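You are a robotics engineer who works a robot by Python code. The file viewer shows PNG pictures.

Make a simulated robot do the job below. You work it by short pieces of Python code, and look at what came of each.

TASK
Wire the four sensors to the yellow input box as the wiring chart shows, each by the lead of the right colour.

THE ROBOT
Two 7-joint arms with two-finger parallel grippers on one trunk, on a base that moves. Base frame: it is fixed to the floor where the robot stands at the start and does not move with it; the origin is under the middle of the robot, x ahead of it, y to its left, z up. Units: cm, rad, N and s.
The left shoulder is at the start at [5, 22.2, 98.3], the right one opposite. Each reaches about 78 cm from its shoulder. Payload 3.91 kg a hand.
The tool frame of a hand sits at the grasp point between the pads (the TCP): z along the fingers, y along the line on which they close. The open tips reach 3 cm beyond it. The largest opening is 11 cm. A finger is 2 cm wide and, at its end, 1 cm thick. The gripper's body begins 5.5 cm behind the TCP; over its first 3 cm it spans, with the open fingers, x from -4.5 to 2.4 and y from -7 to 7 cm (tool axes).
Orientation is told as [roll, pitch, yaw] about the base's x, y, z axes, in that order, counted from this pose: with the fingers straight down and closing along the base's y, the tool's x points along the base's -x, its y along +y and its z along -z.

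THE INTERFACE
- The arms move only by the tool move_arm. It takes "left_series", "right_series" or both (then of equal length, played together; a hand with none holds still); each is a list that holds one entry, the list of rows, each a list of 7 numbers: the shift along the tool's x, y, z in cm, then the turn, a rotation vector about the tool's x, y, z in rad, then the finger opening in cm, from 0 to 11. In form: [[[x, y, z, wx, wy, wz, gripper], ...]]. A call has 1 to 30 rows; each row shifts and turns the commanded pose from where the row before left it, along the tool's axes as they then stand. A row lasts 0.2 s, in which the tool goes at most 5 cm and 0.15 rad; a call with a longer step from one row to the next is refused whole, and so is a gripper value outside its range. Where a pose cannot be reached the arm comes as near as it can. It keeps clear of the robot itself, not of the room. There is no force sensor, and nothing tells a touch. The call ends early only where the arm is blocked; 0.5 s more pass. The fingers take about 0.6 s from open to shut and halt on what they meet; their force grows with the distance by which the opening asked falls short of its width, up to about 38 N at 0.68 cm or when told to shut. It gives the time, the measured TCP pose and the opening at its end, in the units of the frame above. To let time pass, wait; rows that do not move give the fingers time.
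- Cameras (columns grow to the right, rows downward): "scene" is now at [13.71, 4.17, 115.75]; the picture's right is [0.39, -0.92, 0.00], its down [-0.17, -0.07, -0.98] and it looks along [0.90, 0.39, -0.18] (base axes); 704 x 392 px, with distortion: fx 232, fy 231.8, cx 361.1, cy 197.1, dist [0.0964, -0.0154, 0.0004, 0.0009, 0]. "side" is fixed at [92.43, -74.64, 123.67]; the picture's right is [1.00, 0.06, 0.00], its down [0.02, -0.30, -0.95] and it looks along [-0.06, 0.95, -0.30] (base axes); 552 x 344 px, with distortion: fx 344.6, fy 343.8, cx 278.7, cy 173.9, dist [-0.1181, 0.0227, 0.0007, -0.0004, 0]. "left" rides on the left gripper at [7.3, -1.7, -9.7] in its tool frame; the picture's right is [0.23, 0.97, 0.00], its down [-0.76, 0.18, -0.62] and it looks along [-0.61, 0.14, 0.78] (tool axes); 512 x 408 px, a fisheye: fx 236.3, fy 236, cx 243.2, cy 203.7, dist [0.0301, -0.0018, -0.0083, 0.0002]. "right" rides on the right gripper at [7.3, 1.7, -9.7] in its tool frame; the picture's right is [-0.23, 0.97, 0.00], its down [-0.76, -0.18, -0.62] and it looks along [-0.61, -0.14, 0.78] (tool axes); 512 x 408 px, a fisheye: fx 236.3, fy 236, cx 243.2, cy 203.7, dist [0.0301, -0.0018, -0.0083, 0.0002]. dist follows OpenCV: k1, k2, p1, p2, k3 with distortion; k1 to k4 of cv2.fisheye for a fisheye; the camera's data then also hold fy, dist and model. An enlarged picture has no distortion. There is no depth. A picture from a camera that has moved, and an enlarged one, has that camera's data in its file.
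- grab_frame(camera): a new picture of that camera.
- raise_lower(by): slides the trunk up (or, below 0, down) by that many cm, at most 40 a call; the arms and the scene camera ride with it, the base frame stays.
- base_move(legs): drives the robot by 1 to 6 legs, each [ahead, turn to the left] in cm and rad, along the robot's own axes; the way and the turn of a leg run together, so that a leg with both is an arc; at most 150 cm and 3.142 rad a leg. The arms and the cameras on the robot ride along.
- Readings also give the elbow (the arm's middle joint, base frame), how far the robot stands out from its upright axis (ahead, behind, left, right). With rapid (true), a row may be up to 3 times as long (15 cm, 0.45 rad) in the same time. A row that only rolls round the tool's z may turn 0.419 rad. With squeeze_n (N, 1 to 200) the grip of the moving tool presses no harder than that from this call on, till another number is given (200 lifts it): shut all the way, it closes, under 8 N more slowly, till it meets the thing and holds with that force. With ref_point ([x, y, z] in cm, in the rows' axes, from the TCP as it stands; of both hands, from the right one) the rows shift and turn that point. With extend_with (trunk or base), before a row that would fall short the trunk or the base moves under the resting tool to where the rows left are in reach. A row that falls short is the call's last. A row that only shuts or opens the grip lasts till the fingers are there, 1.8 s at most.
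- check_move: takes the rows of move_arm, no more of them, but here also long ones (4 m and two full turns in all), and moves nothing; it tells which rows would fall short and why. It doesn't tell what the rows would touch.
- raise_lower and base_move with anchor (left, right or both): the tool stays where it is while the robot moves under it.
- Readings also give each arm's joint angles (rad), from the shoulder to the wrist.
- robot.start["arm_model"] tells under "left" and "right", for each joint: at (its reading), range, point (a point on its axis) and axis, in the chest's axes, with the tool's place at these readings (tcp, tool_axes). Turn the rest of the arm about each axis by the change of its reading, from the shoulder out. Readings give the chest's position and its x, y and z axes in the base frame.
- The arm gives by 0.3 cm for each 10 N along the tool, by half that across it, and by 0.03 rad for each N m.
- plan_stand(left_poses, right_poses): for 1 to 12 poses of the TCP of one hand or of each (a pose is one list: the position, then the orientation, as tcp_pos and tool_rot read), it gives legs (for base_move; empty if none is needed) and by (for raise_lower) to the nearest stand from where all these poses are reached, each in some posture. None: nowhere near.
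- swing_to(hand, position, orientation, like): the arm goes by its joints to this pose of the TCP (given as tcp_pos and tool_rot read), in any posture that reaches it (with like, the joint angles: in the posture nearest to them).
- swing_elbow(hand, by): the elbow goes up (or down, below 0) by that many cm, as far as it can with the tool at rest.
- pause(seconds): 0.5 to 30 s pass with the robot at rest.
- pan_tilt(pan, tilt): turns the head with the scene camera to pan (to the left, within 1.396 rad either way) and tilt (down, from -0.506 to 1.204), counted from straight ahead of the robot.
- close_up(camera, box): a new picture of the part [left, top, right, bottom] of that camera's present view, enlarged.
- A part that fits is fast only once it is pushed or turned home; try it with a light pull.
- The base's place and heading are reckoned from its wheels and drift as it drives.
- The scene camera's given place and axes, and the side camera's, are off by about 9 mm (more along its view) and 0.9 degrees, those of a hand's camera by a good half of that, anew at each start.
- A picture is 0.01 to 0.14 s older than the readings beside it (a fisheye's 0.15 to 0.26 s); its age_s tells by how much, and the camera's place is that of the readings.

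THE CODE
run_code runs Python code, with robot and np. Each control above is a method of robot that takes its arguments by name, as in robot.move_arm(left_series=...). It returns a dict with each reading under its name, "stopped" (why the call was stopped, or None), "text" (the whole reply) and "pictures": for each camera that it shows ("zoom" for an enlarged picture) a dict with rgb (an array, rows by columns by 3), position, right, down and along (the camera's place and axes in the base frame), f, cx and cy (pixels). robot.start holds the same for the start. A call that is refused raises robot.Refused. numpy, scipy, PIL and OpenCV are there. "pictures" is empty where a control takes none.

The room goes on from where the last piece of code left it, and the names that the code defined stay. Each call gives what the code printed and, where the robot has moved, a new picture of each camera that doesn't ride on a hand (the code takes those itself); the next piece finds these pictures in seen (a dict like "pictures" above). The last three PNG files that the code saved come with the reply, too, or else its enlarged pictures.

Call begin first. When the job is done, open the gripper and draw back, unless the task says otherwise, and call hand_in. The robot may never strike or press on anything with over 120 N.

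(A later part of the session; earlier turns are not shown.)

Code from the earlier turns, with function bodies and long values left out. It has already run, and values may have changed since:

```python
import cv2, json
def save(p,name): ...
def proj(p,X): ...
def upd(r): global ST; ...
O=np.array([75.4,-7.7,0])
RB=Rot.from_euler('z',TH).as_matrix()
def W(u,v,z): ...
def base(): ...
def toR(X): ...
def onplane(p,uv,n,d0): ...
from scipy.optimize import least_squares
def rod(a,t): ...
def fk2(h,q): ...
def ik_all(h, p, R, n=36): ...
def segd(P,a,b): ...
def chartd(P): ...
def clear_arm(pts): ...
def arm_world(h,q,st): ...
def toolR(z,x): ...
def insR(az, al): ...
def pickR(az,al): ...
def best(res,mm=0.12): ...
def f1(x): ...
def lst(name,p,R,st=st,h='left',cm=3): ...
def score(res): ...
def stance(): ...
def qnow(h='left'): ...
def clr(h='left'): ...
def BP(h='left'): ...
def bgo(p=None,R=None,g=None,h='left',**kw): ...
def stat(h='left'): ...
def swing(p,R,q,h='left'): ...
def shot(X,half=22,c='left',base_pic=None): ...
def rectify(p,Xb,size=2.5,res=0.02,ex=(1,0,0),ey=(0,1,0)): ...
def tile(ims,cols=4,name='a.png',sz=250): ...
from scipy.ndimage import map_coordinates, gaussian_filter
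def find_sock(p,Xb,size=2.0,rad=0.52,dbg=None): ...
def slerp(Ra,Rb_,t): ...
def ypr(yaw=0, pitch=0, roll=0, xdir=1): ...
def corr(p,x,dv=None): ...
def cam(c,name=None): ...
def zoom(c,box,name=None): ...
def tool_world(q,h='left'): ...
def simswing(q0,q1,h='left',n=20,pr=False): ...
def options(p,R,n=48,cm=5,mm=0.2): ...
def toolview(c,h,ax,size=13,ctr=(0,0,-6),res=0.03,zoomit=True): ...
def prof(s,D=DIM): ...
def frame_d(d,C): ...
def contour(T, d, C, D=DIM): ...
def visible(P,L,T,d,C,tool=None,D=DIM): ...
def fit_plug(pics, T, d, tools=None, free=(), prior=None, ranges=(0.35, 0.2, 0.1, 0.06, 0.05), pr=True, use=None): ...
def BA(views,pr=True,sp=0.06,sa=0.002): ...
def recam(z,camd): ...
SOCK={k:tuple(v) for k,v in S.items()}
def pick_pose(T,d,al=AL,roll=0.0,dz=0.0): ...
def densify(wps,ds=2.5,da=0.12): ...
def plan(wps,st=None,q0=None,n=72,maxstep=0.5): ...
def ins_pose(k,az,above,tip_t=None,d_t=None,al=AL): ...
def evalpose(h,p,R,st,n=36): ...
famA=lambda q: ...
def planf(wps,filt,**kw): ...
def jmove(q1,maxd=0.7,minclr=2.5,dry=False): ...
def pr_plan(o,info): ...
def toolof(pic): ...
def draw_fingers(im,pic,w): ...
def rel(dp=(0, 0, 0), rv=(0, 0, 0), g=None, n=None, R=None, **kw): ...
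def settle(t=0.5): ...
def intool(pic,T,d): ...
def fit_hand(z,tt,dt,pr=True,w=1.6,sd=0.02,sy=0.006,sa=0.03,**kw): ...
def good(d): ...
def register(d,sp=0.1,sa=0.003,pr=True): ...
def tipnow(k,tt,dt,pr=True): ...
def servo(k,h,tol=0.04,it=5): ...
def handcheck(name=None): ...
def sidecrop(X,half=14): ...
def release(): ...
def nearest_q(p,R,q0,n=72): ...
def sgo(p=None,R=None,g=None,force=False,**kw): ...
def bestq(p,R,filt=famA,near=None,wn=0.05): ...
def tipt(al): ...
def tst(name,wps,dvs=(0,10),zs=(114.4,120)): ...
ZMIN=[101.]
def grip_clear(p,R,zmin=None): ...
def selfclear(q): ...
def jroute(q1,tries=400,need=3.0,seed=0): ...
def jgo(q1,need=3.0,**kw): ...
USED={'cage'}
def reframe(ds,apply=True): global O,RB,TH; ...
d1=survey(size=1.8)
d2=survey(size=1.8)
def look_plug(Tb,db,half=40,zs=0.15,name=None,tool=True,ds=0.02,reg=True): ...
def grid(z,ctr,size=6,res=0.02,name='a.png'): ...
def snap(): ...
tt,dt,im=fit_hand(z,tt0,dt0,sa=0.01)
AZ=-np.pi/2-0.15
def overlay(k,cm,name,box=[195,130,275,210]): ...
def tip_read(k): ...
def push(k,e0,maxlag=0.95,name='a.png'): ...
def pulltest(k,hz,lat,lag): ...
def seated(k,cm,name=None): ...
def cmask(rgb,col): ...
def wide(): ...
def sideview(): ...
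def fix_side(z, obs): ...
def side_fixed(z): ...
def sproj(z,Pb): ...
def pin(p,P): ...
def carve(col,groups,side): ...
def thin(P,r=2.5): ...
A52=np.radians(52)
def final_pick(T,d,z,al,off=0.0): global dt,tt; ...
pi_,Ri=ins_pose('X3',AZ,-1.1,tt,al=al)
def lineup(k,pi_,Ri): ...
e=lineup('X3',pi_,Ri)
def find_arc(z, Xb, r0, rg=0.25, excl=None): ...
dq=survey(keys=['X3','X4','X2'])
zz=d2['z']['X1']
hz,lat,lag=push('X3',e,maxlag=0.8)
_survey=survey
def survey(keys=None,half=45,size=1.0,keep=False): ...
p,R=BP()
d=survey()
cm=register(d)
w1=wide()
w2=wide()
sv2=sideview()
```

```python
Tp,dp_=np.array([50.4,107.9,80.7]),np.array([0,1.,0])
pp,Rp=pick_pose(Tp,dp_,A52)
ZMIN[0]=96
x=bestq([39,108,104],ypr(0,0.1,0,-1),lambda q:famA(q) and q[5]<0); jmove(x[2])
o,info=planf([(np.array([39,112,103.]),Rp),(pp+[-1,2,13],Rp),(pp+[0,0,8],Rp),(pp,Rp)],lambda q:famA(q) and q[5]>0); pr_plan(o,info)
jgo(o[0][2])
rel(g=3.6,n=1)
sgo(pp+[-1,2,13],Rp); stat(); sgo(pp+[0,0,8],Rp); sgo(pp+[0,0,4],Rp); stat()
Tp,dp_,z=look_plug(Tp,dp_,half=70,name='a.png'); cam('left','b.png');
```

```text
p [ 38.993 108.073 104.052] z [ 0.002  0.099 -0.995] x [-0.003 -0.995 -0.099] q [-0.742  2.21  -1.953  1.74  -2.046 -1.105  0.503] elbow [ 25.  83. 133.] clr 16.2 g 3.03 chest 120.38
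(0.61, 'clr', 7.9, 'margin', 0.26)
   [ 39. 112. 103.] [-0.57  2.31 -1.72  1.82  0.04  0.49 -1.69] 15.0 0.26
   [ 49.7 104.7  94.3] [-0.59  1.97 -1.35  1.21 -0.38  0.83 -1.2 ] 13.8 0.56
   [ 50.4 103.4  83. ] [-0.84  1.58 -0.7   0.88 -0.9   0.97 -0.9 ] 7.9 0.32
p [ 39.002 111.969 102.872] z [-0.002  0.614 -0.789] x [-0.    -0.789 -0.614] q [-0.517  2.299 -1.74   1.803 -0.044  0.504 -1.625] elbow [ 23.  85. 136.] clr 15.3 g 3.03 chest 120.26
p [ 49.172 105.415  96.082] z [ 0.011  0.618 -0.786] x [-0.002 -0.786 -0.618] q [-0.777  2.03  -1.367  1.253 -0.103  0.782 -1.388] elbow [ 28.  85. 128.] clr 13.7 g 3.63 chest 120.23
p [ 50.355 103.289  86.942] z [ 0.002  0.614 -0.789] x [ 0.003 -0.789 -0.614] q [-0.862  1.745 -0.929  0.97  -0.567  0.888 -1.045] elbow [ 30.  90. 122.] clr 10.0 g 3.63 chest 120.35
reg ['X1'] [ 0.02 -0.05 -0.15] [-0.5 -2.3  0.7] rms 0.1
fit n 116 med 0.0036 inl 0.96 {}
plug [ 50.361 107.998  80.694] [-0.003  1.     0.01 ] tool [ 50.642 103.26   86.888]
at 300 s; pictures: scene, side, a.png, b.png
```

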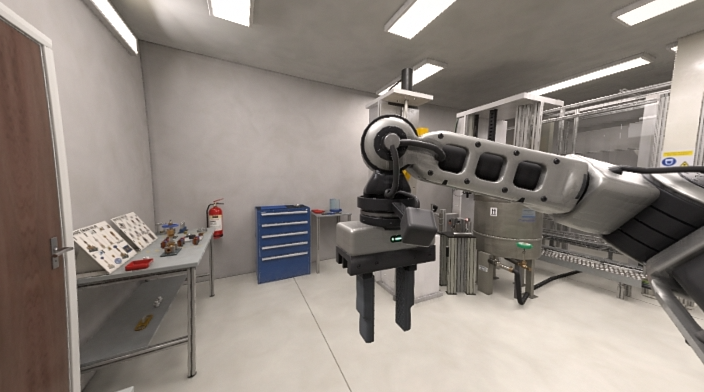

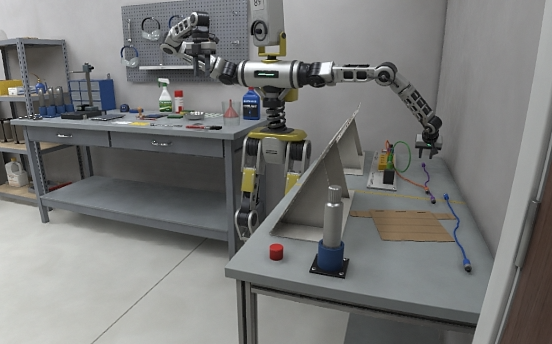

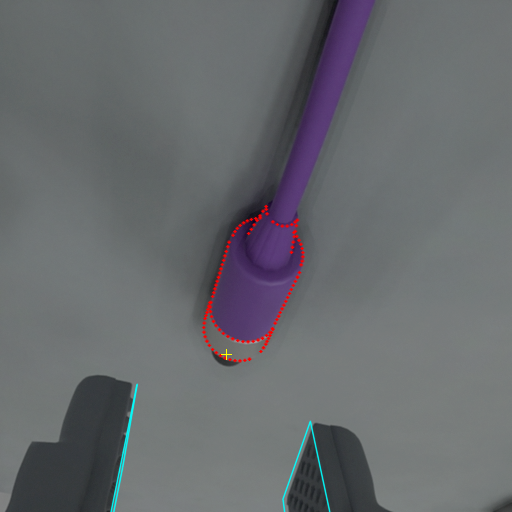

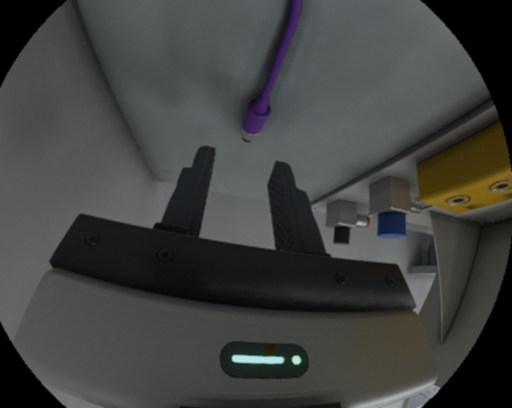

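```python
final_pick(Tp,dp_,z,A52)
```

```text
dp [-0.268  0.192 -3.965]
fit n 112 med 0.0047 inl 0.97 {}
plug [ 50.315 108.135  80.731] [0.002 1.    0.02 ] tool [ 50.264 103.639  83.751]
dp [ 0.042 -0.05  -0.857]
fit n 114 med 0.0032 inl 0.95 {}
plug [ 50.331 108.094  80.812] [0.    1.    0.019] tool [ 50.265 103.515  83.042]
p [ 50.089 103.507  83.012] z [ 0.002  0.615 -0.788] x [ 0.003 -0.788 -0.615] q [-0.836  1.576 -0.702  0.864 -0.894  0.963 -0.913] elbow [ 30.  93. 119.] clr 7.8 g 3.63 chest 120.35
before [-2.239 -0.072  4.574] [-0.8   -0.003  0.6  ]
fit n 61 med 0.0059 inl 0.93 {}
tip [-2.304  0.005  4.541] dir [-0.799  0.001  0.601] alpha 53.1 centre [0.334 0.001 2.558]
fit n 60 med 0.0071 inl 0.93 {}
tip [-2.312  0.005  4.542] dir [-0.8    0.001  0.6  ] alpha 53.1 centre [0.327 0.002 2.561]
p [ 50.096 103.364  84.852] z [-0.001  0.613 -0.79 ] x [ 0.005 -0.79  -0.613] q [-0.878  1.674 -0.813  0.93  -0.705  0.908 -0.976] elbow [ 30.  91. 120.] clr 9.1 g 1.46 chest 120.35
at 307 s; pictures: scene, side, a.png, b.png
```

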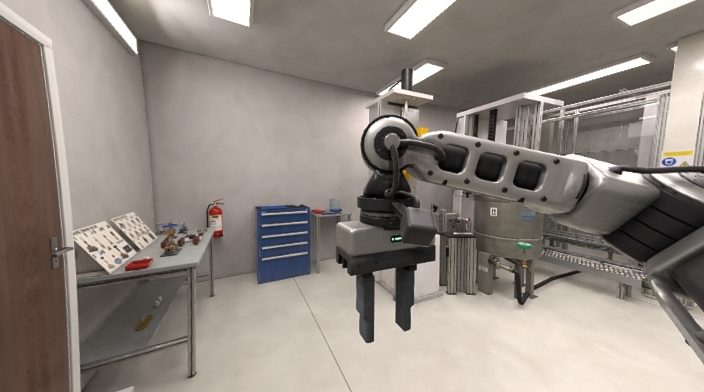

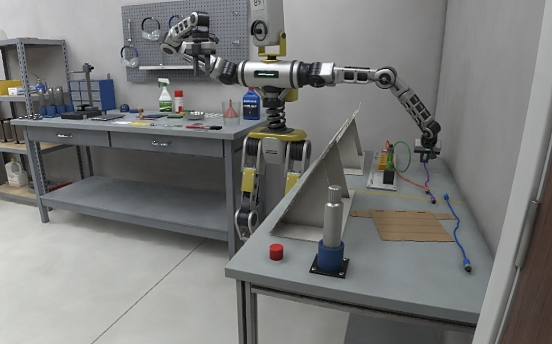

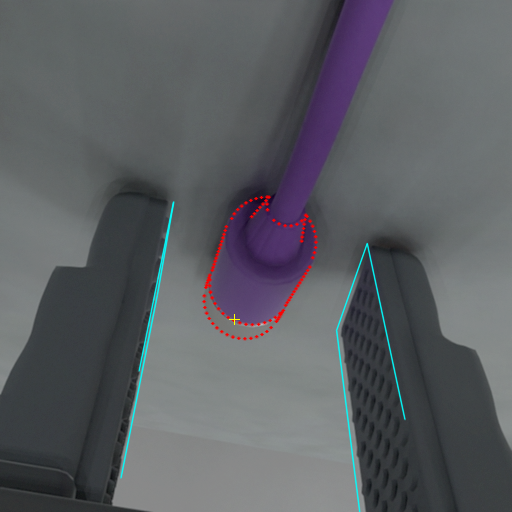

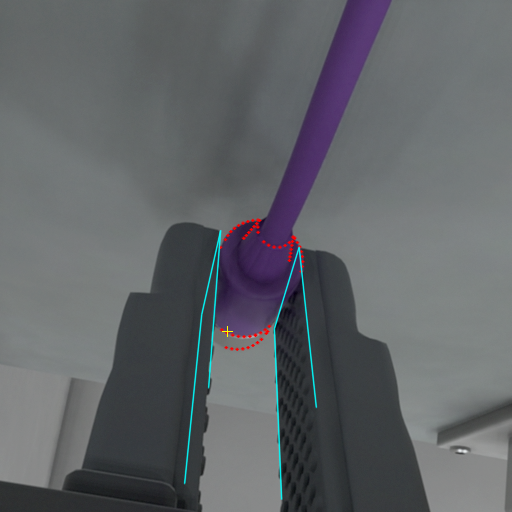

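```python
sgo([49,104,92]); sgo([42,108,97]); stat(); save(sideview(),'a.png')
al=np.arctan2(-dt[0],dt[2]); pi_,Ri=ins_pose('X2',AZ,-1.1,tt,al=al)
o2,info=planf([(pi_+[2,3,9],Ri),(pi_+[0,0,5],Ri),(pi_,Ri)],lambda q:famA(q) and q[5]<0); pr_plan(o2,info)
ZMIN[0]=88; print(jmove(o2[0][2],dry=True))
jmove((qnow()+o2[0][2])/2); 
jmove(o2[0][2]); settle(); save(sideview(),'b.png'); cam('left','c.png'); handcheck();
```

```text
p [ 42.134 108.213  96.972] z [-0.002  0.613 -0.79 ] x [ 0.01  -0.79  -0.613] q [-0.546  2.168 -1.529  1.644 -0.283  0.56  -1.274] elbow [ 26.  86. 133.] clr 16.0 g 1.46 chest 120.12
(1.06, 'clr', 8.6, 'margin', 0.11)
   [ 36.5 102.2  96.8] [-0.09  1.74 -2.42  1.47 -1.74 -1.89  0.12] 11.2 0.11
   [34.5 99.2 92.8] [ 0.05  1.78 -2.35  1.56 -1.81 -1.68  0.07] 9.5 0.21
   [34.5 99.2 87.8] [ 0.07  1.61 -2.4   1.46 -1.68 -1.69  0.05] 8.6 0.17
0.0 tcp [ 42. 108.  97.] elb [ 26.  86. 133.] wr [ 42.  97. 112.] 8.9
0.08 tcp [ 46. 110.  97.] elb [ 27.  87. 133.] wr [ 43.  99. 112.] 8.9
0.15 tcp [ 49. 112.  97.] elb [ 27.  88. 132.] wr [ 42. 101. 112.] 8.8
0.23 tcp [ 51. 112.  98.] elb [ 27.  88. 132.] wr [ 42. 103. 111.] 7.6
0.31 tcp [ 53. 112.  98.] elb [ 28.  89. 131.] wr [ 42. 105. 111.] 6.3
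0.38 tcp [ 54. 112.  97.] elb [ 28.  90. 130.] wr [ 42. 107. 111.] 5.1
0.46 tcp [ 54. 111.  97.] elb [ 29.  91. 130.] wr [ 42. 108. 111.] 4.8
0.54 tcp [ 54. 109.  96.] elb [ 29.  92. 129.] wr [ 41. 110. 110.] 5.4
0.62 tcp [ 52. 108.  95.] elb [ 29.  92. 128.] wr [ 41. 111. 110.] 6.5
0.69 tcp [ 50. 106.  94.] elb [ 29.  93. 127.] wr [ 40. 113. 110.] 5.8
0.77 tcp [ 47. 105.  94.] elb [ 30.  93. 127.] wr [ 40. 114. 109.] 5.5
0.85 tcp [ 43. 104.  94.] elb [ 30.  94. 126.] wr [ 39. 115. 109.] 5.9
0.92 tcp [ 40. 103.  95.] elb [ 30.  94. 125.] wr [ 39. 116. 109.] 7.1
1.0 tcp [ 36. 102.  97.] elb [ 30.  95. 124.] wr [ 39. 117. 108.] 9.1
4.7785888124210985
p [ 53.905 109.959  96.272] z [ 0.664  0.045 -0.746] x [-0.187 -0.956 -0.224] q [-0.312  1.937 -1.983  1.529 -1.016 -0.665 -0.559] elbow [ 28.  92. 129.] clr 14.1 g 1.46 chest 120.36
p [ 36.38  102.348  97.122] z [-0.12  -0.79  -0.602] x [-0.091 -0.595  0.799] q [-0.14   1.721 -2.398  1.445 -1.707 -1.922  0.131] elbow [ 30.  94. 123.] clr 11.1 g 1.45 chest 120.35
fit n 60 med 0.0081 inl 0.95 {}
tip [-2.312 -0.015  4.531] dir [-0.797 -0.003  0.603] alpha 52.9 centre [ 0.32  -0.004  2.54 ]
at 317 s; pictures: scene, side, a.png, b.png, c.png
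```

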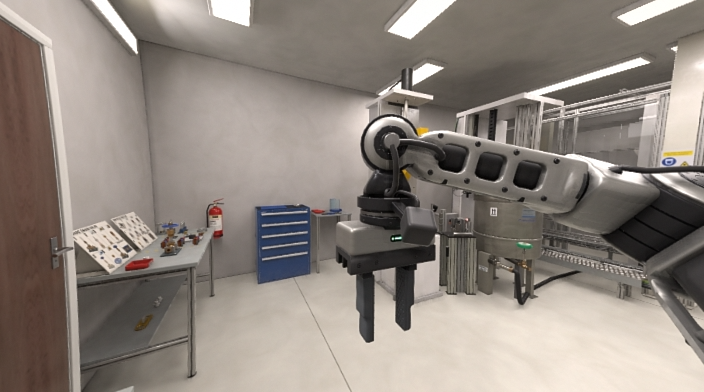

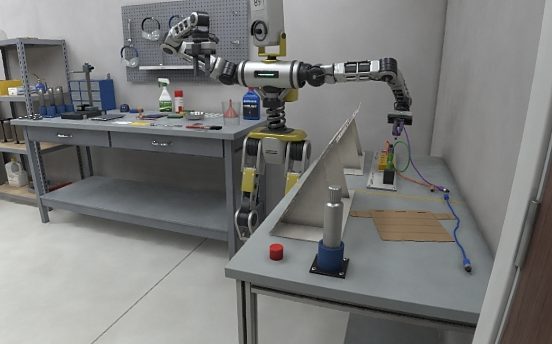

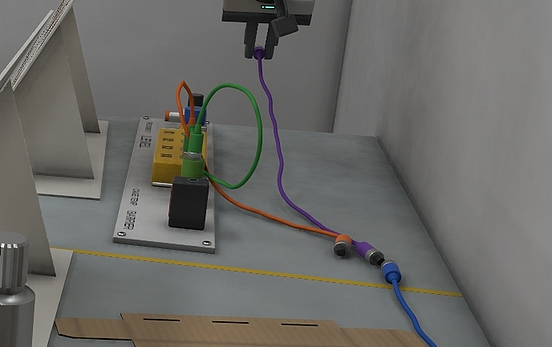

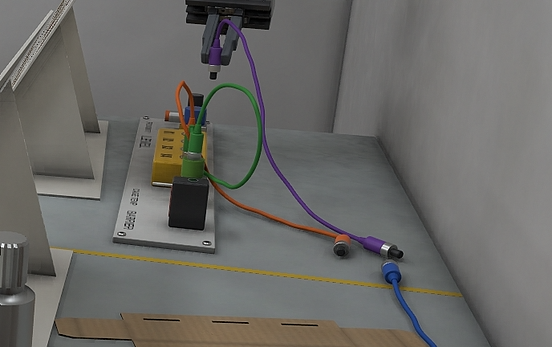

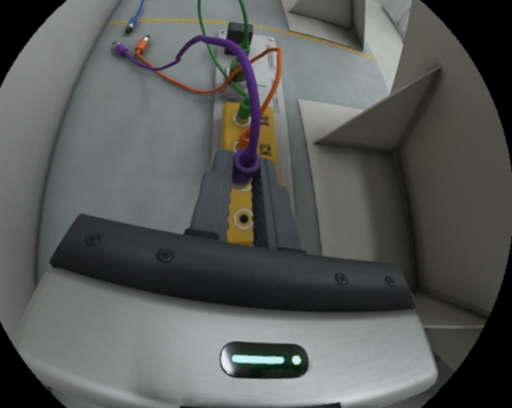

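```python
upd(robot.raise_lower(by=-3.5)); stat()
o2,info=planf([BP(),(pi_+[0,0,5],Ri),(pi_,Ri)],famA,q0=qnow()); pr_plan(o2,info)
e=lineup('X2',pi_,Ri)
```

```text
p [ 36.505 102.268  93.412] z [-0.119 -0.791 -0.599] x [-0.088 -0.593  0.8  ] q [-0.12   1.716 -2.412  1.44  -1.705 -1.918  0.133] elbow [ 30.  94. 120.] clr 7.6 g 1.45 chest 116.94
(0.73, 'clr', 6.7, 'margin', 0.11)
   [ 36.5 102.3  93.4] [-0.08  1.73 -2.43  1.46 -1.73 -1.9   0.12] 7.9 0.11
   [34.5 99.2 92.8] [-0.09  1.85 -2.26  1.62 -1.83 -1.73  0.08] 9.5 0.28
   [34.5 99.2 87.8] [-0.34  1.68 -2.04  1.53 -1.7  -1.74  0.05] 6.7 0.26
p [34.236 98.997 92.982] z [-0.118 -0.792 -0.599] x [-0.088 -0.593  0.8  ] q [-0.115  1.84  -2.25   1.607 -1.812 -1.744  0.084] elbow [ 29.  94. 123.] clr 9.6 g 1.45 chest 116.93
reg ['X4', 'X2'] [-0.02 -0.06  0.01] [-0.2  0.1  1.4] rms 0.13
tip-socket [-0.056 -0.108  4.028] dir [-0.001  0.001 -1.   ]
reg ['X4', 'X2'] [-0.05 -0.02 -0.09] [ 1.2 -0.1 -0.1] rms 0.17
tip-socket [ 0.703 -1.035  2.086] dir [-0.003  0.003 -1.   ]
{'cage': array([0, 0, 1]), 'X4': array([0.35 , 0.5  , 0.007]), 'X3': array([0, 0, 1]), 'X2': array([0.638, 0.503, 0.003]), 'X1': array([0, 0, 1]), 'lev': array([0, 0, 1])}
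reg ['X3', 'X2', 'X1'] [ 0.04  0.1  -0.06] [-1.   0.2 -0.5] rms 0.77
tip-socket [-0.026 -0.058  0.218] dir [-0.002 -0.001 -1.   ]
fit n 61 med 0.0054 inl 0.98 {}
tip [-2.319 -0.025  4.526] dir [-0.799 -0.006  0.601] alpha 53.0 centre [ 0.318 -0.007  2.541]
at 323 s; pictures: scene, side, a.png, b.png, c.png
```

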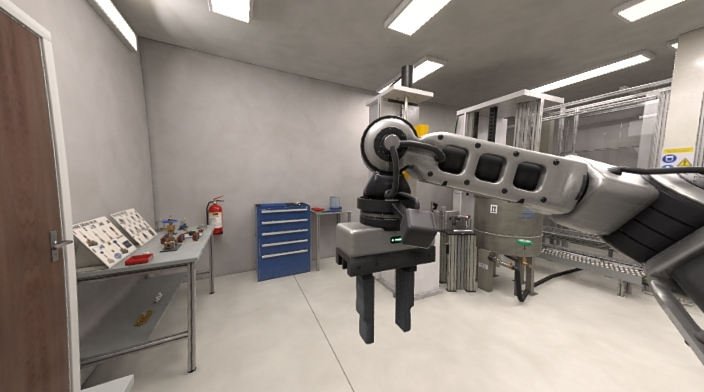

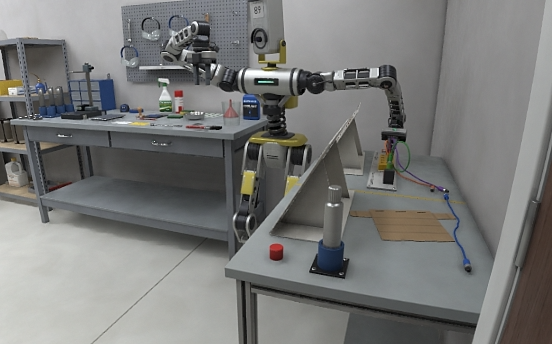

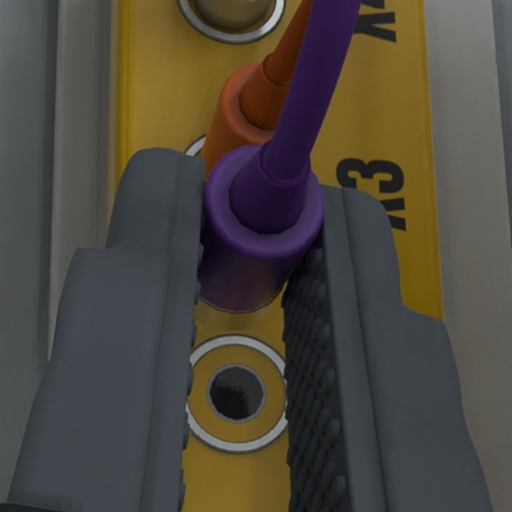

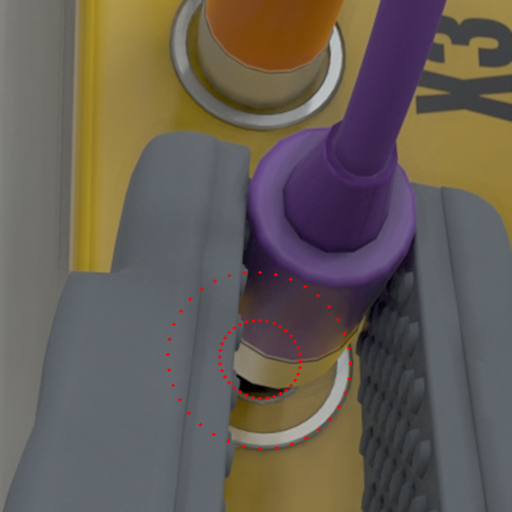

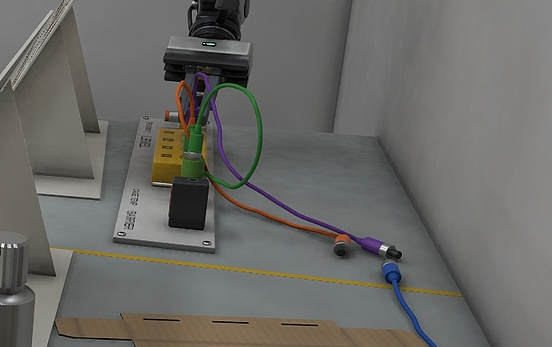

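```python
rel([0.01,0.04,0]); e[2]=0.3
hz,lat,lag=push('X2',e,maxlag=0.8)
```

```text
cmd -0.35 depth -0.35 lag 0.00 [-0.04 -0.05 -0.36] [-0.3  -0.05 -0.32] slip [-0.03 -0.01 -0.04] ['X3', 'X2', 'X1']
cmd -0.70 depth -0.58 lag 0.12 [-0.03 -0.02 -0.54] [-0.24  0.01 -0.66] slip [ 0.   -0.   -0.01] ['X4', 'X3', 'X2', 'X1']
cmd -1.05 depth -0.76 lag 0.29 [-0.04 -0.03 -0.73] [-0.22  0.01 -0.81] slip [-0.03 -0.01 -0.03] ['X3', 'X2', 'X1']
cmd -1.30 depth -1.09 lag 0.21 [-0.04 -0.04 -1.05] [-0.24  0.06 -1.19] slip [-0.02 -0.01 -0.02] ['X3', 'X1']
cmd -1.55 depth -1.24 lag 0.31 [-0.04 -0.04 -1.23] [-0.22 -0.04 -1.26] slip [-0.11  0.03 -0.14] ['X3', 'X1']
cmd -1.80 depth -1.24 lag 0.56 [-0.03 -0.05 -1.24] [-0.22 -0.04 -1.26] slip [-0.11  0.03 -0.14] ['X3', 'X1']
home
at 331 s; pictures: scene, side, a.png
```

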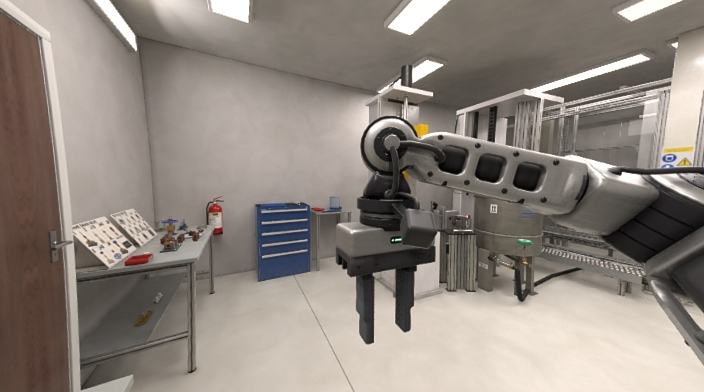

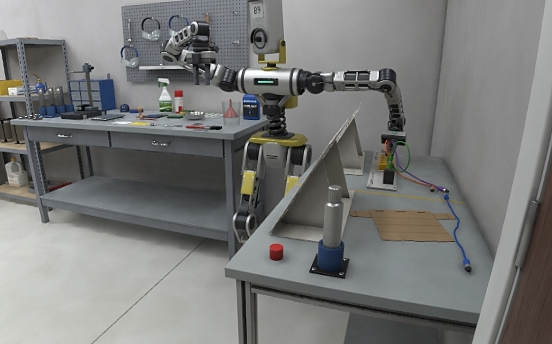

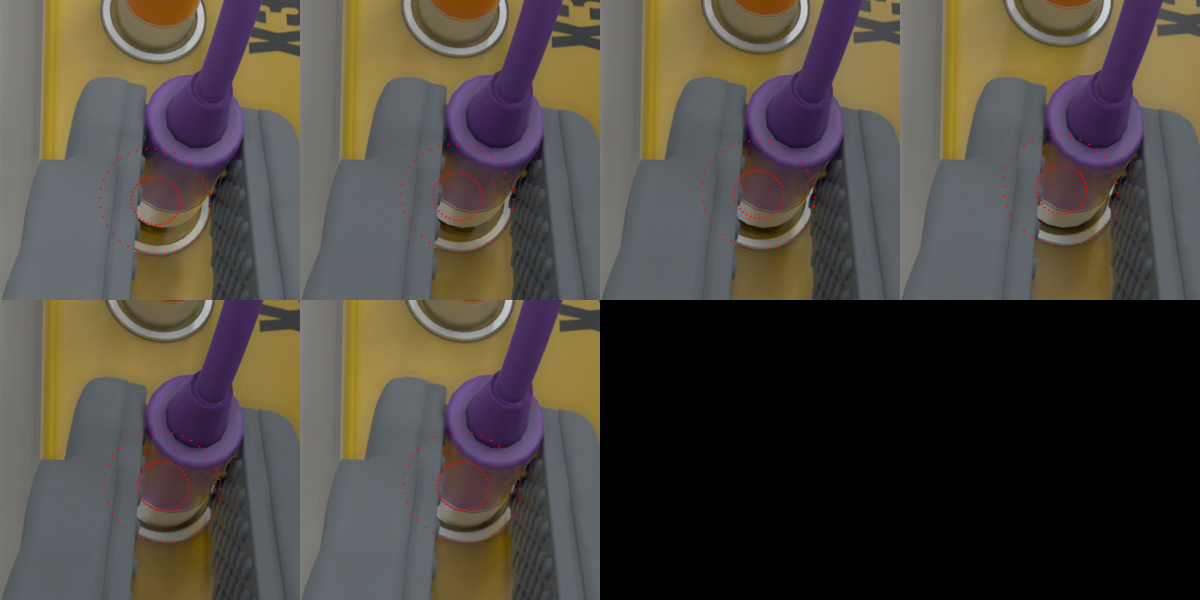

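```python
pulltest('X2',hz,lat,lag)
rel(g=3.0,n=1); rel(n=2); settle()
p,R=BP(); rel(-2.5*R[:,2]+[0,0,1.5]); settle(); stat()
USED.add('X2'); d=survey(); cm=register(d); tile([seated('X2',cm),seated('X3',cm)],2,'a.png',512)
sgo([37,103,98],insR(-np.pi/2,0.7)); stat()
sgo([42,103,103],insR(-np.pi/2,0.4)); stat(); upd(robot.raise_lower(by=4)); 
sgo([46,88,107],insR(-np.pi/2,0.65)); stat(); settle()
w2=wide(); sv2=sideview(); save(sv2,'b.png'); d=survey(); cm=register(d); z=recam(shot(W(52,70,80.7),60,base_pic=cm) or zoom('left',[100,0,300,160]),cm); grid(z,(52,69,80.7),size=12,res=0.04,name='c.png');
```

```text
neutral [-0.04 -0.04 -1.24] pulled [-0.04 -0.05 -1.26] tcp rise 0.01
p [ 34.803 101.127  90.692] z [-0.118 -0.792 -0.599] x [-0.091 -0.592  0.801] q [-0.143  1.696 -2.316  1.496 -1.716 -1.836  0.068] elbow [ 30.  94. 119.] clr 7.3 g 3.0 chest 117.07
reg ['X3', 'X2', 'X1'] [ 0.08  0.02 -0.11] [ 0.1 -0.6 -1.3] rms 0.42
fit n 115 med 0.0083 inl 0.8 {}
X2 seat [ 0.005  0.03  -1.192] [ 0.009  0.005 -1.   ]
fit n 119 med 0.0075 inl 0.92 {}
X3 seat [-0.015 -0.018 -1.181] [ 0.007 -0.009 -1.   ]
p [ 36.937 103.088  97.842] z [ 0.001 -0.645 -0.764] x [-0.002 -0.764  0.645] q [-0.314  1.96  -2.265  1.651 -1.772 -1.719  0.239] elbow [ 28.  91. 126.] clr 11.0 g 3.0 chest 116.55
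p [ 42.019 102.943 102.922] z [ 0.003 -0.388 -0.922] x [ 0.004 -0.922  0.388] q [-0.504  2.105 -2.162  1.517 -1.881 -1.576  0.517] elbow [ 27.  88. 129.] clr 12.5 g 3.0 chest 116.55
p [ 46.073  87.827 107.022] z [-0.001 -0.606 -0.795] x [-0.002 -0.795  0.606] q [-0.522  2.232 -1.782  1.459 -1.813 -1.482  0.777] elbow [ 24.  85. 135.] clr 17.1 g 3.0 chest 120.57
reg [] [0. 0. 0.] [0. 0. 0.] rms None
at 345 s; pictures: scene, side, a.png, b.png, c.png
```

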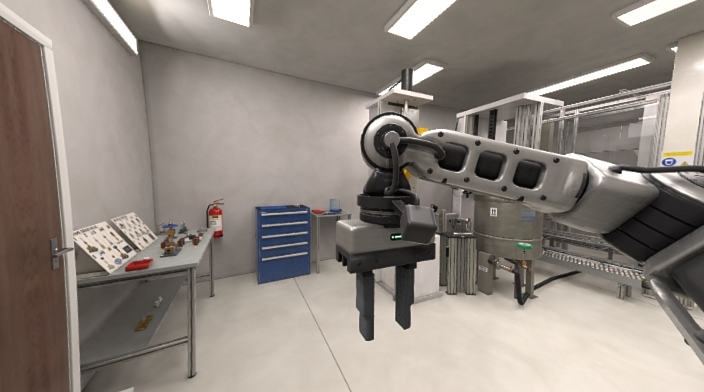

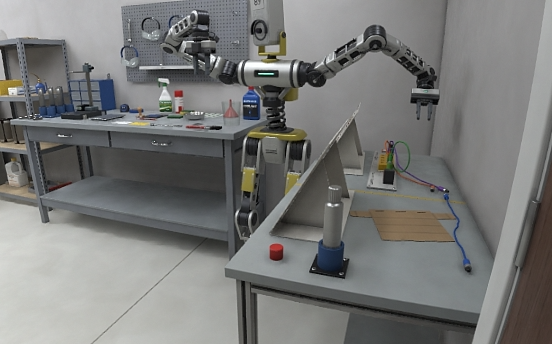

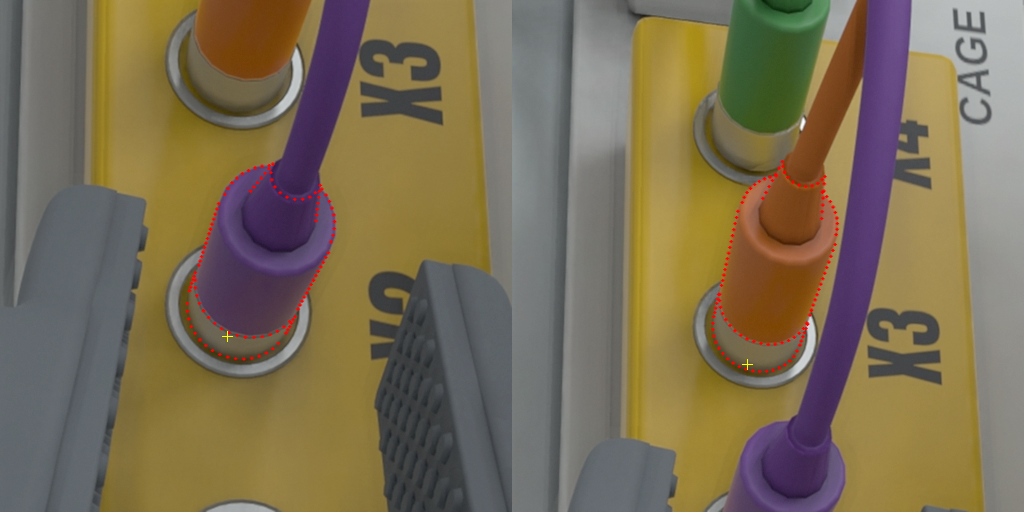

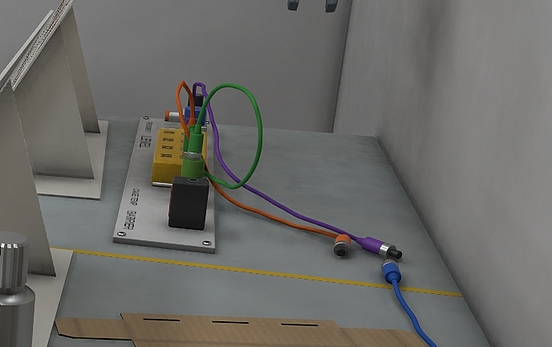

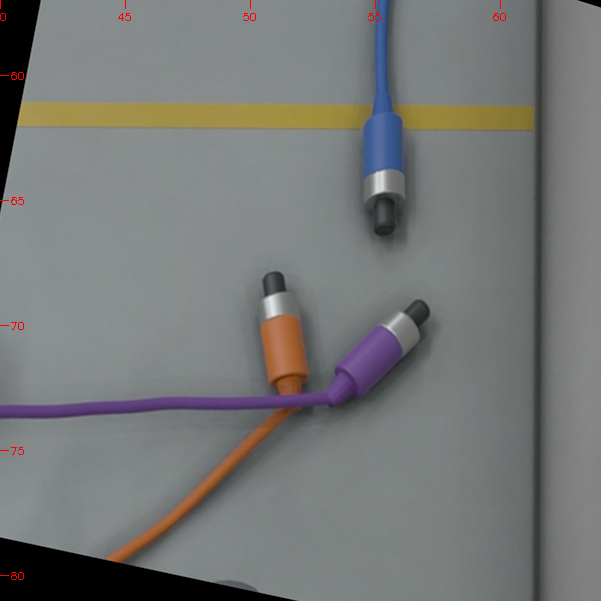

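```python
upd(robot.base_move(legs=[[17,0]])); print(base()); stat()
Tp,dp_=np.array([57,69.2,80.75]),np.array([0.707,-0.707,0])
pp,Rp=pick_pose(Tp,dp_,A52); s0=stance()
tst('pick',[(pp+[-2,0,14],Rp),(pp+[0,0,8],Rp),(pp,Rp)],dvs=(0,),zs=(114,120.5))
for az in(np.pi/2,np.pi/2-0.35,np.pi/2-0.7):
    p,R=ins_pose('bar',az,-1.1,tipt(A52),al=A52); tst('bar %.1f'%az,[(p+[2,0,9],R),(p+[0,0,5],R),(p,R)],dvs=(0,),zs=(114,120.5))
```

```text
[-22.389  83.026  -1.591]
p [ 45.617  71.074 107.002] z [-0.    -0.606 -0.795] x [-0.    -0.795  0.606] q [-0.522  2.232 -1.784  1.459 -1.812 -1.482  0.777] elbow [ 24.  69. 136.] clr 17.9 g 3.0 chest 120.66
pick 0 114 P (0.11, 'clr', 7.4, 'margin', 0.31) [-0.41  1.88 -1.48  1.33  1.69  0.7   1.01]
pick 0 114 N (0.11, 'clr', 7.4, 'margin', 0.31) [-0.41  1.88 -1.48  1.33 -1.45 -0.7  -2.13]
pick 0 120.5 P (0.11, 'clr', 10.2, 'margin', 0.4) [ 0.11  1.68 -1.8   1.16  1.6   0.56  0.93]
pick 0 120.5 N (0.11, 'clr', 10.2, 'margin', 0.4) [ 0.11  1.68 -1.8   1.16 -1.54 -0.56 -2.21]
bar 1.6 0 114 P (0.39, 'clr', 7.4, 'margin', 0.24) [-0.75  2.27 -0.63  1.59 -0.83  1.25  2.75]
bar 1.6 0 114 N (0.06, 'clr', 8.2, 'margin', 0.36) [-0.53  2.09 -0.58  1.59  2.06 -1.43 -0.25]
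bar 1.6 0 120.5 P (0.53, 'clr', 8.1, 'margin', 0.14) [-1.01  2.15 -0.4   1.47 -0.88  1.21  2.82]
bar 1.6 0 120.5 N (0.12, 'clr', 8.8, 'margin', 0.36) [-0.8   1.89 -0.28  1.47  1.92 -1.45 -0.18]
bar 1.2 0 114 P (1.24, 'clr', 3.5, 'margin', 0.15) [-0.65  2.3  -0.62  1.83 -1.18  1.13  2.85]
bar 1.2 0 114 N (0.51, 'clr', 3.9, 'margin', 0.38) [-0.19  1.97 -0.68  1.83  1.62 -1.54 -0.2 ]
bar 1.2 0 120.5 P (1.4, 'clr', 3.4, 'margin', 0.13) [-1.01  2.31 -0.47  1.71 -1.08  0.96  2.87]
bar 1.2 0 120.5 N (0.54, 'clr', 3.9, 'margin', 0.42) [-0.36  1.74 -0.51  1.71  1.46 -1.58 -0.15]
at 347 s; pictures: scene, side
```

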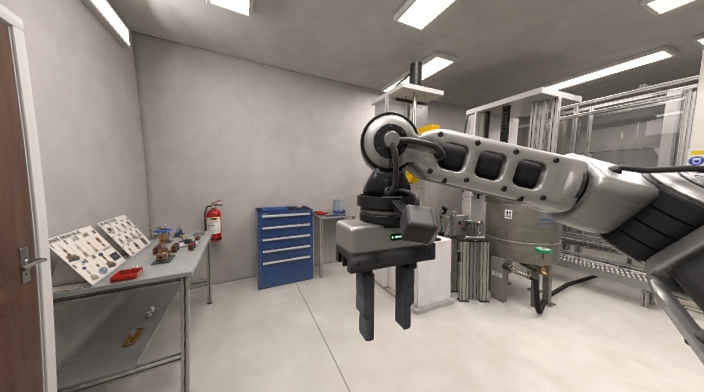

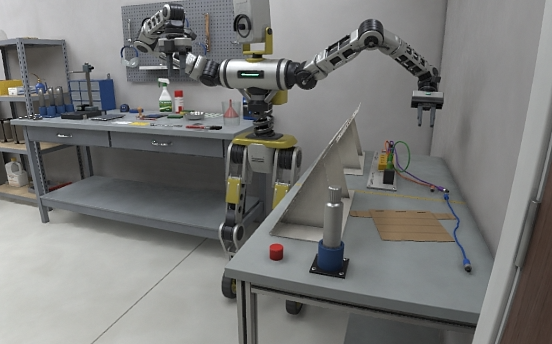

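```python
ZMIN[0]=101
sgo([38,74,108],insR(-np.pi/2,0.3))
x=bestq([38,70,108],ypr(0,0.3),lambda q:famA(q) and q[5]<0 and q[4]>0,wn=0); print(x); jgo(x[2])
settle(); d1=survey(size=1.6); print({k:(v[4]-SOCK[k]).round(2) for k,v in good(d1).items()}); cam('left','a.png'); w1=wide()
sgo([46,74,106],ypr(0,0.3)); settle(); d2=survey(size=1.6); print({k:(v[4]-SOCK[k]).round(2) for k,v in good(d2).items()}); cam('left','b.png'); stat()
reframe([d1,d2]); w2=wide(); sv2=sideview()
for c_ in 'gop': print(c_,thin(carve(c_,[w1,w2],sv2),3).round(0).tolist())
```

```text
Traceback (most recent call last):
  File "code86", line 3, in <module>
    sgo([38,74,108],insR(-np.pi/2,0.3))
    ~~~^^^^^^^^^^^^^^^^^^^^^^^^^^^^^^^^
  File "code47", line 15, in sgo
    if (x is None or x[1]<min(0.08,m0-0.01) or x[0]<2.5) and not force: raise RuntimeError('look-ahead fails at %s %s'%(pp_.round(1),x))
                                                                        ^^^^^^^^^^^^^^^^^^^^^^^^^^^^^^^^^^^^^^^^^^^^^^^^^^^^^^^^^^^^^^^^
RuntimeError: look-ahead fails at [ 38.  74. 108.] (np.float64(16.54076295797169), np.float64(0.04204297003169222), array([-0.697,  2.524, -1.759,  1.838, -1.979, -1.3  ,  0.715]))
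at 347 s; pictures: none, as the robot has not moved
```

```python
x=bestq([42,68,107],ypr(0,0.3),lambda q:famA(q) and q[5]<0 and q[4]>0,wn=0); print(x); jgo(x[2],tries=800)
settle(); d1=survey(size=1.6); print({k:(v[4]-SOCK[k]).round(2) for k,v in good(d1).items()}); cam('left','a.png'); w1=wide()
sgo([48,74,105],ypr(0,0.3)); settle(); d2=survey(size=1.6); print({k:(v[4]-SOCK[k]).round(2) for k,v in good(d2).items()}); cam('left','b.png'); stat()
reframe([d1,d2]); w2=wide(); sv2=sideview()
for c_ in 'gop': print(c_,thin(carve(c_,[w1,w2],sv2),3).round(0).tolist())
```

```text
(np.float64(16.18412304499905), np.float64(0.4366344629907499), array([ 0.69 ,  2.129, -1.101,  1.524,  1.872, -1.551, -0.518]))
p [ 52.616  73.235 143.012] z [ 0.395 -0.085  0.915] x [-0.801  0.455  0.388] q [ 0.012  2.414 -1.529  1.494 -0.101 -1.806  0.384] elbow [ 21.  77. 141.] clr 19.2 g 3.0 chest 120.68
p [ 42.048  67.785 106.872] z [ 0.002  0.295 -0.956] x [0.001 0.956 0.295] q [ 0.717  2.136 -1.122  1.532  1.861 -1.552 -0.518] elbow [ 26.  85. 132.] clr 16.2 g 3.0 chest 120.74
{}
{'bar': array([-0.14,  0.15,  0.  ]), 'X4': array([-0.13,  0.23,  0.  ])}
p [ 47.968  74.077 105.162] z [ 0.     0.295 -0.956] x [0.001 0.956 0.295] q [ 0.78   2.119 -1.325  1.297  1.866 -1.473 -0.784] elbow [ 26.  86. 131.] clr 15.6 g 3.0 chest 120.74
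reframe [-0.112  0.19   0.025 -0.001] n 2 rms 0.21453930367308324
g [[34.0, 88.0, 87.0], [35.0, 81.0, 89.0], [36.0, 81.0, 85.0], [35.0, 84.0, 84.0], [35.0, 80.0, 92.0], [35.0, 85.0, 88.0], [35.0, 87.0, 90.0], [36.0, 79.0, 95.0], [36.0, 86.0, 93.0], [36.0, 83.0, 88.0], [38.0, 78.0, 96.0], [38.0, 80.0, 85.0], [39.0, 78.0, 85.0], [40.0, 74.0, 86.0], [40.0, 74.0, 97.0], [41.0, 72.0, 88.0], [41.0, 72.0, 95.0], [42.0, 72.0, 91.0], [41.0, 72.0, 89.0]]
o [[32.0, 93.0, 89.0], [33.0, 84.0, 92.0], [33.0, 87.0, 94.0], [33.0, 91.0, 93.0], [33.0, 83.0, 94.0], [34.0, 93.0, 90.0], [34.0, 98.0, 88.0], [34.0, 83.0, 90.0], [34.0, 93.0, 88.0], [34.0, 82.0, 93.0], [34.0, 96.0, 90.0], [35.0, 91.0, 90.0], [38.0, 83.0, 83.0], [39.0, 82.0, 82.0], [42.0, 81.0, 81.0], [45.0, 79.0, 81.0], [47.0, 77.0, 81.0], [50.0, 75.0, 81.0], [51.0, 71.0, 82.0], [52.0, 73.0, 81.0]]
p [[34.0, 96.0, 88.0], [35.0, 94.0, 92.0], [35.0, 96.0, 90.0], [35.0, 88.0, 94.0], [35.0, 90.0, 94.0], [36.0, 85.0, 93.0], [37.0, 81.0, 91.0], [38.0, 78.0, 88.0], [40.0, 75.0, 86.0], [43.0, 75.0, 85.0], [46.0, 74.0, 83.0], [49.0, 74.0, 82.0], [52.0, 73.0, 82.0], [54.0, 72.0, 81.0], [55.0, 73.0, 80.0]]
at 362 s; pictures: scene, side, a.png, b.png
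```

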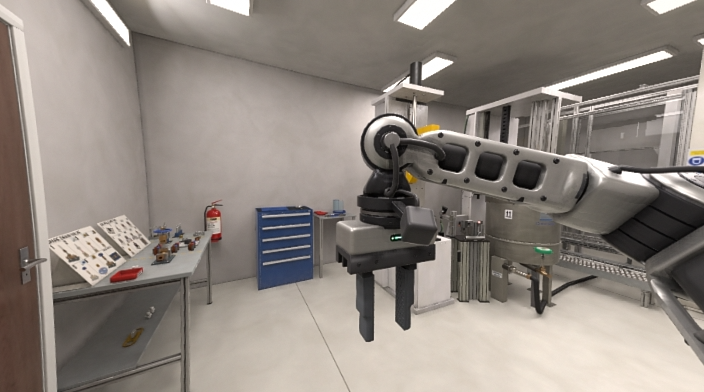

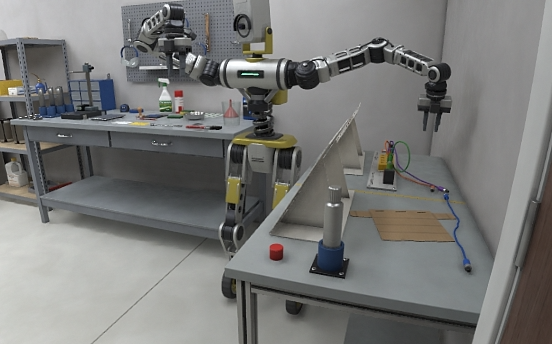

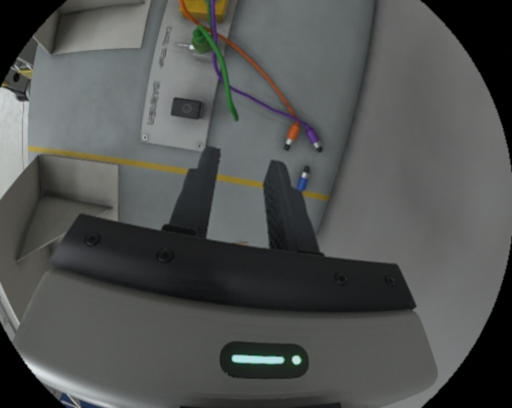

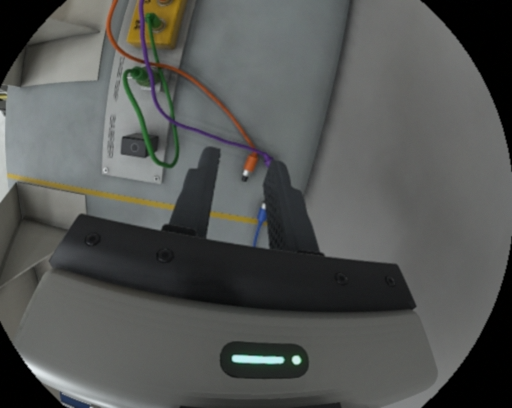

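```python
Tp,dp_,z=look_plug([57,69.2,80.75],[0.707,-0.707,0],half=25,name='a.png',ds=0.05)
pp,Rp=pick_pose(Tp,dp_,A52)
o,info=planf([(np.array([48,73,106.]),Rp),(pp+[-1,0,14],Rp),(pp+[0,0,8],Rp),(pp,Rp)],lambda q:famA(q) and q[5]>0 and q[4]>0); pr_plan(o,info)
ZMIN[0]=100; sgo([43,72,107]); jgo(o[0][2],tries=600)
rel(g=3.0,n=1)
sgo(pp+[-1,0,14],Rp); stat(); sgo(pp+[0,0,8],Rp); sgo(pp+[0,0,4],Rp); stat()
Tp,dp_,z=look_plug(Tp,dp_,half=70,name='b.png',ds=0.05,reg=False); cam('left','c.png');
```

```text
reg ['bar', 'X4'] [-0.03  0.03 -0.09] [-0.7 -0.3  0.1] rms 0.19
fit n 56 med 0.0179 inl 0.68 {}
plug [56.776 68.976 80.596] [ 0.663 -0.748  0.002] tool [ 47.941  73.774 105.064]
(0.3, 'clr', 10.0, 'margin', 0.22)
   [ 48.  73. 106.] [-0.71  2.34 -1.71  1.75  1.74  1.19  1.12] 18.5 0.22
   [53.1 72.4 95. ] [-0.64  2.02 -1.48  1.43  1.74  0.92  1.06] 15.5 0.52
   [53.8 72.4 83. ] [-0.45  1.66 -1.36  1.13  1.63  0.67  0.95] 10.0 0.7
p [ 55.362  74.447 108.057] z [ 0.698 -0.09  -0.711] x [-0.068  0.979 -0.191] q [-0.216  2.41  -1.583  1.674  1.836  0.246  0.086] elbow [ 21.  72. 141.] clr 19.1 g 3.0 chest 120.72
p [ 48.042  72.287 105.707] z [ 0.405 -0.464 -0.788] x [-0.521  0.591 -0.615] q [-0.607  2.351 -1.709  1.749  1.684  1.119  1.11 ] elbow [ 22.  66. 137.] clr 18.5 g 3.0 chest 120.48
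p [52.714 72.283 97.167] z [ 0.414 -0.453 -0.789] x [-0.526  0.589 -0.614] q [-0.653  2.077 -1.532  1.475  1.749  0.969  1.087] elbow [ 27.  69. 130.] clr 16.1 g 3.0 chest 120.54
p [53.847 72.268 86.957] z [ 0.412 -0.455 -0.789] x [-0.522  0.592 -0.614] q [-0.616  1.794 -1.34   1.244  1.717  0.773  0.979] elbow [ 29.  73. 124.] clr 12.1 g 3.0 chest 120.55
fit n 116 med 0.0037 inl 0.96 {}
plug [57.155 69.196 80.729] [ 0.716 -0.698 -0.   ] tool [53.772 72.313 87.048]
at 375 s; pictures: scene, side, a.png, b.png, c.png
```

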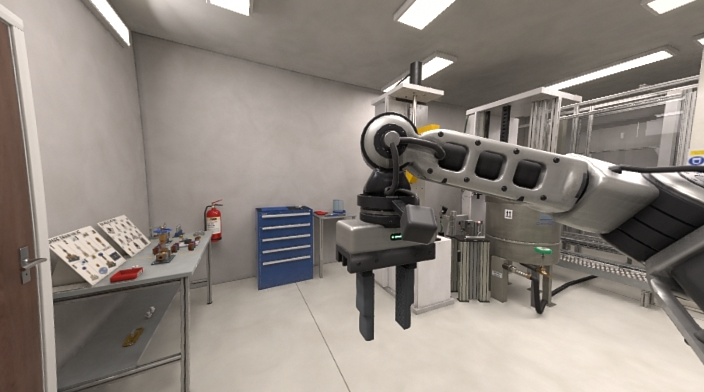

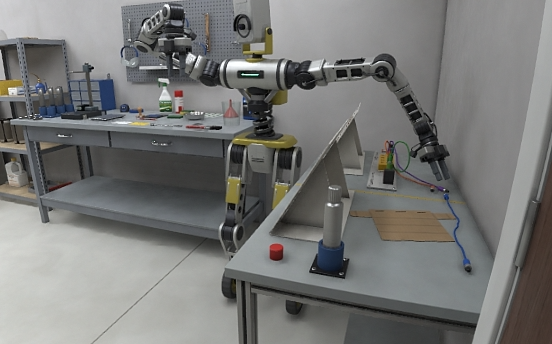

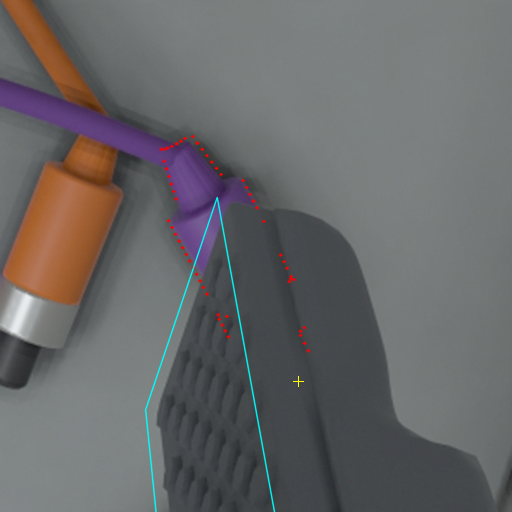

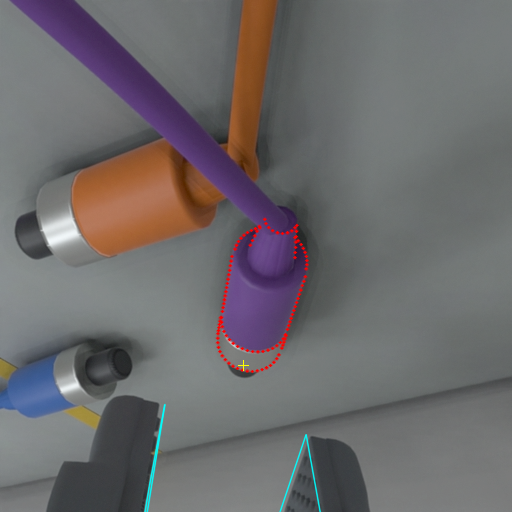

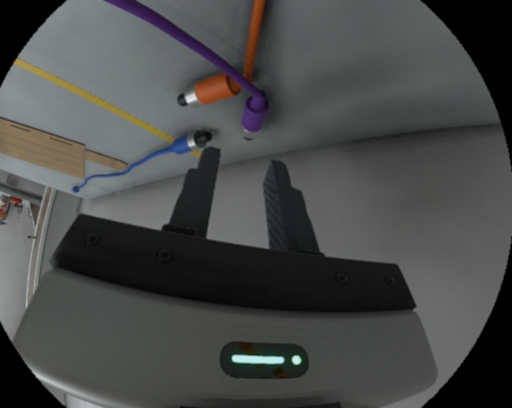

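```python
pp,Rp=pick_pose(Tp,dp_,A52); sgo(pp+[0,0,3.5],Rp)
Tp,dp_,z=look_plug(Tp,dp_,half=70,ds=0.05,reg=False)
final_pick(Tp,dp_,z,A52)
```

```text
fit n 117 med 0.0053 inl 0.96 {}
plug [57.253 69.315 80.667] [ 0.716 -0.698  0.002] tool [53.878 72.536 86.5  ]
dp [ 0.118 -0.049 -3.604]
fit n 99 med 0.0053 inl 0.97 {}
plug [57.232 69.246 80.728] [ 0.715 -0.699 -0.001] tool [53.977 72.439 83.664]
dp [ 0.003 -0.016 -0.748]
fit n 95 med 0.0069 inl 0.95 {}
plug [57.143 69.122 80.647] [ 0.715 -0.699 -0.001] tool [53.95  72.294 82.914]
p [54.025 72.378 82.947] z [ 0.44  -0.431 -0.788] x [-0.564  0.549 -0.616] q [-0.576  1.677 -1.264  1.157  1.719  0.651  0.953] elbow [ 29.  75. 121.] clr 10.1 g 3.0 chest 120.54
before [-2.155 -0.031  4.555] [-0.788  0.001  0.615]
fit n 45 med 0.0079 inl 0.87 {}
tip [-2.135  0.011  4.568] dir [-0.784  0.003  0.62 ] alpha 51.7 centre [0.453 0.002 2.521]
fit n 53 med 0.0095 inl 0.89 {}
tip [-2.143 -0.01   4.568] dir [-0.783 -0.001  0.622] alpha 51.6 centre [ 0.442 -0.005  2.517]
p [54.023 72.346 84.897] z [ 0.44  -0.431 -0.788] x [-0.564  0.549 -0.616] q [-0.588  1.742 -1.3    1.215  1.744  0.689  0.97 ] elbow [ 29.  74. 123.] clr 11.3 g 1.42 chest 120.54
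at 382 s; pictures: scene, side, a.png, b.png
```

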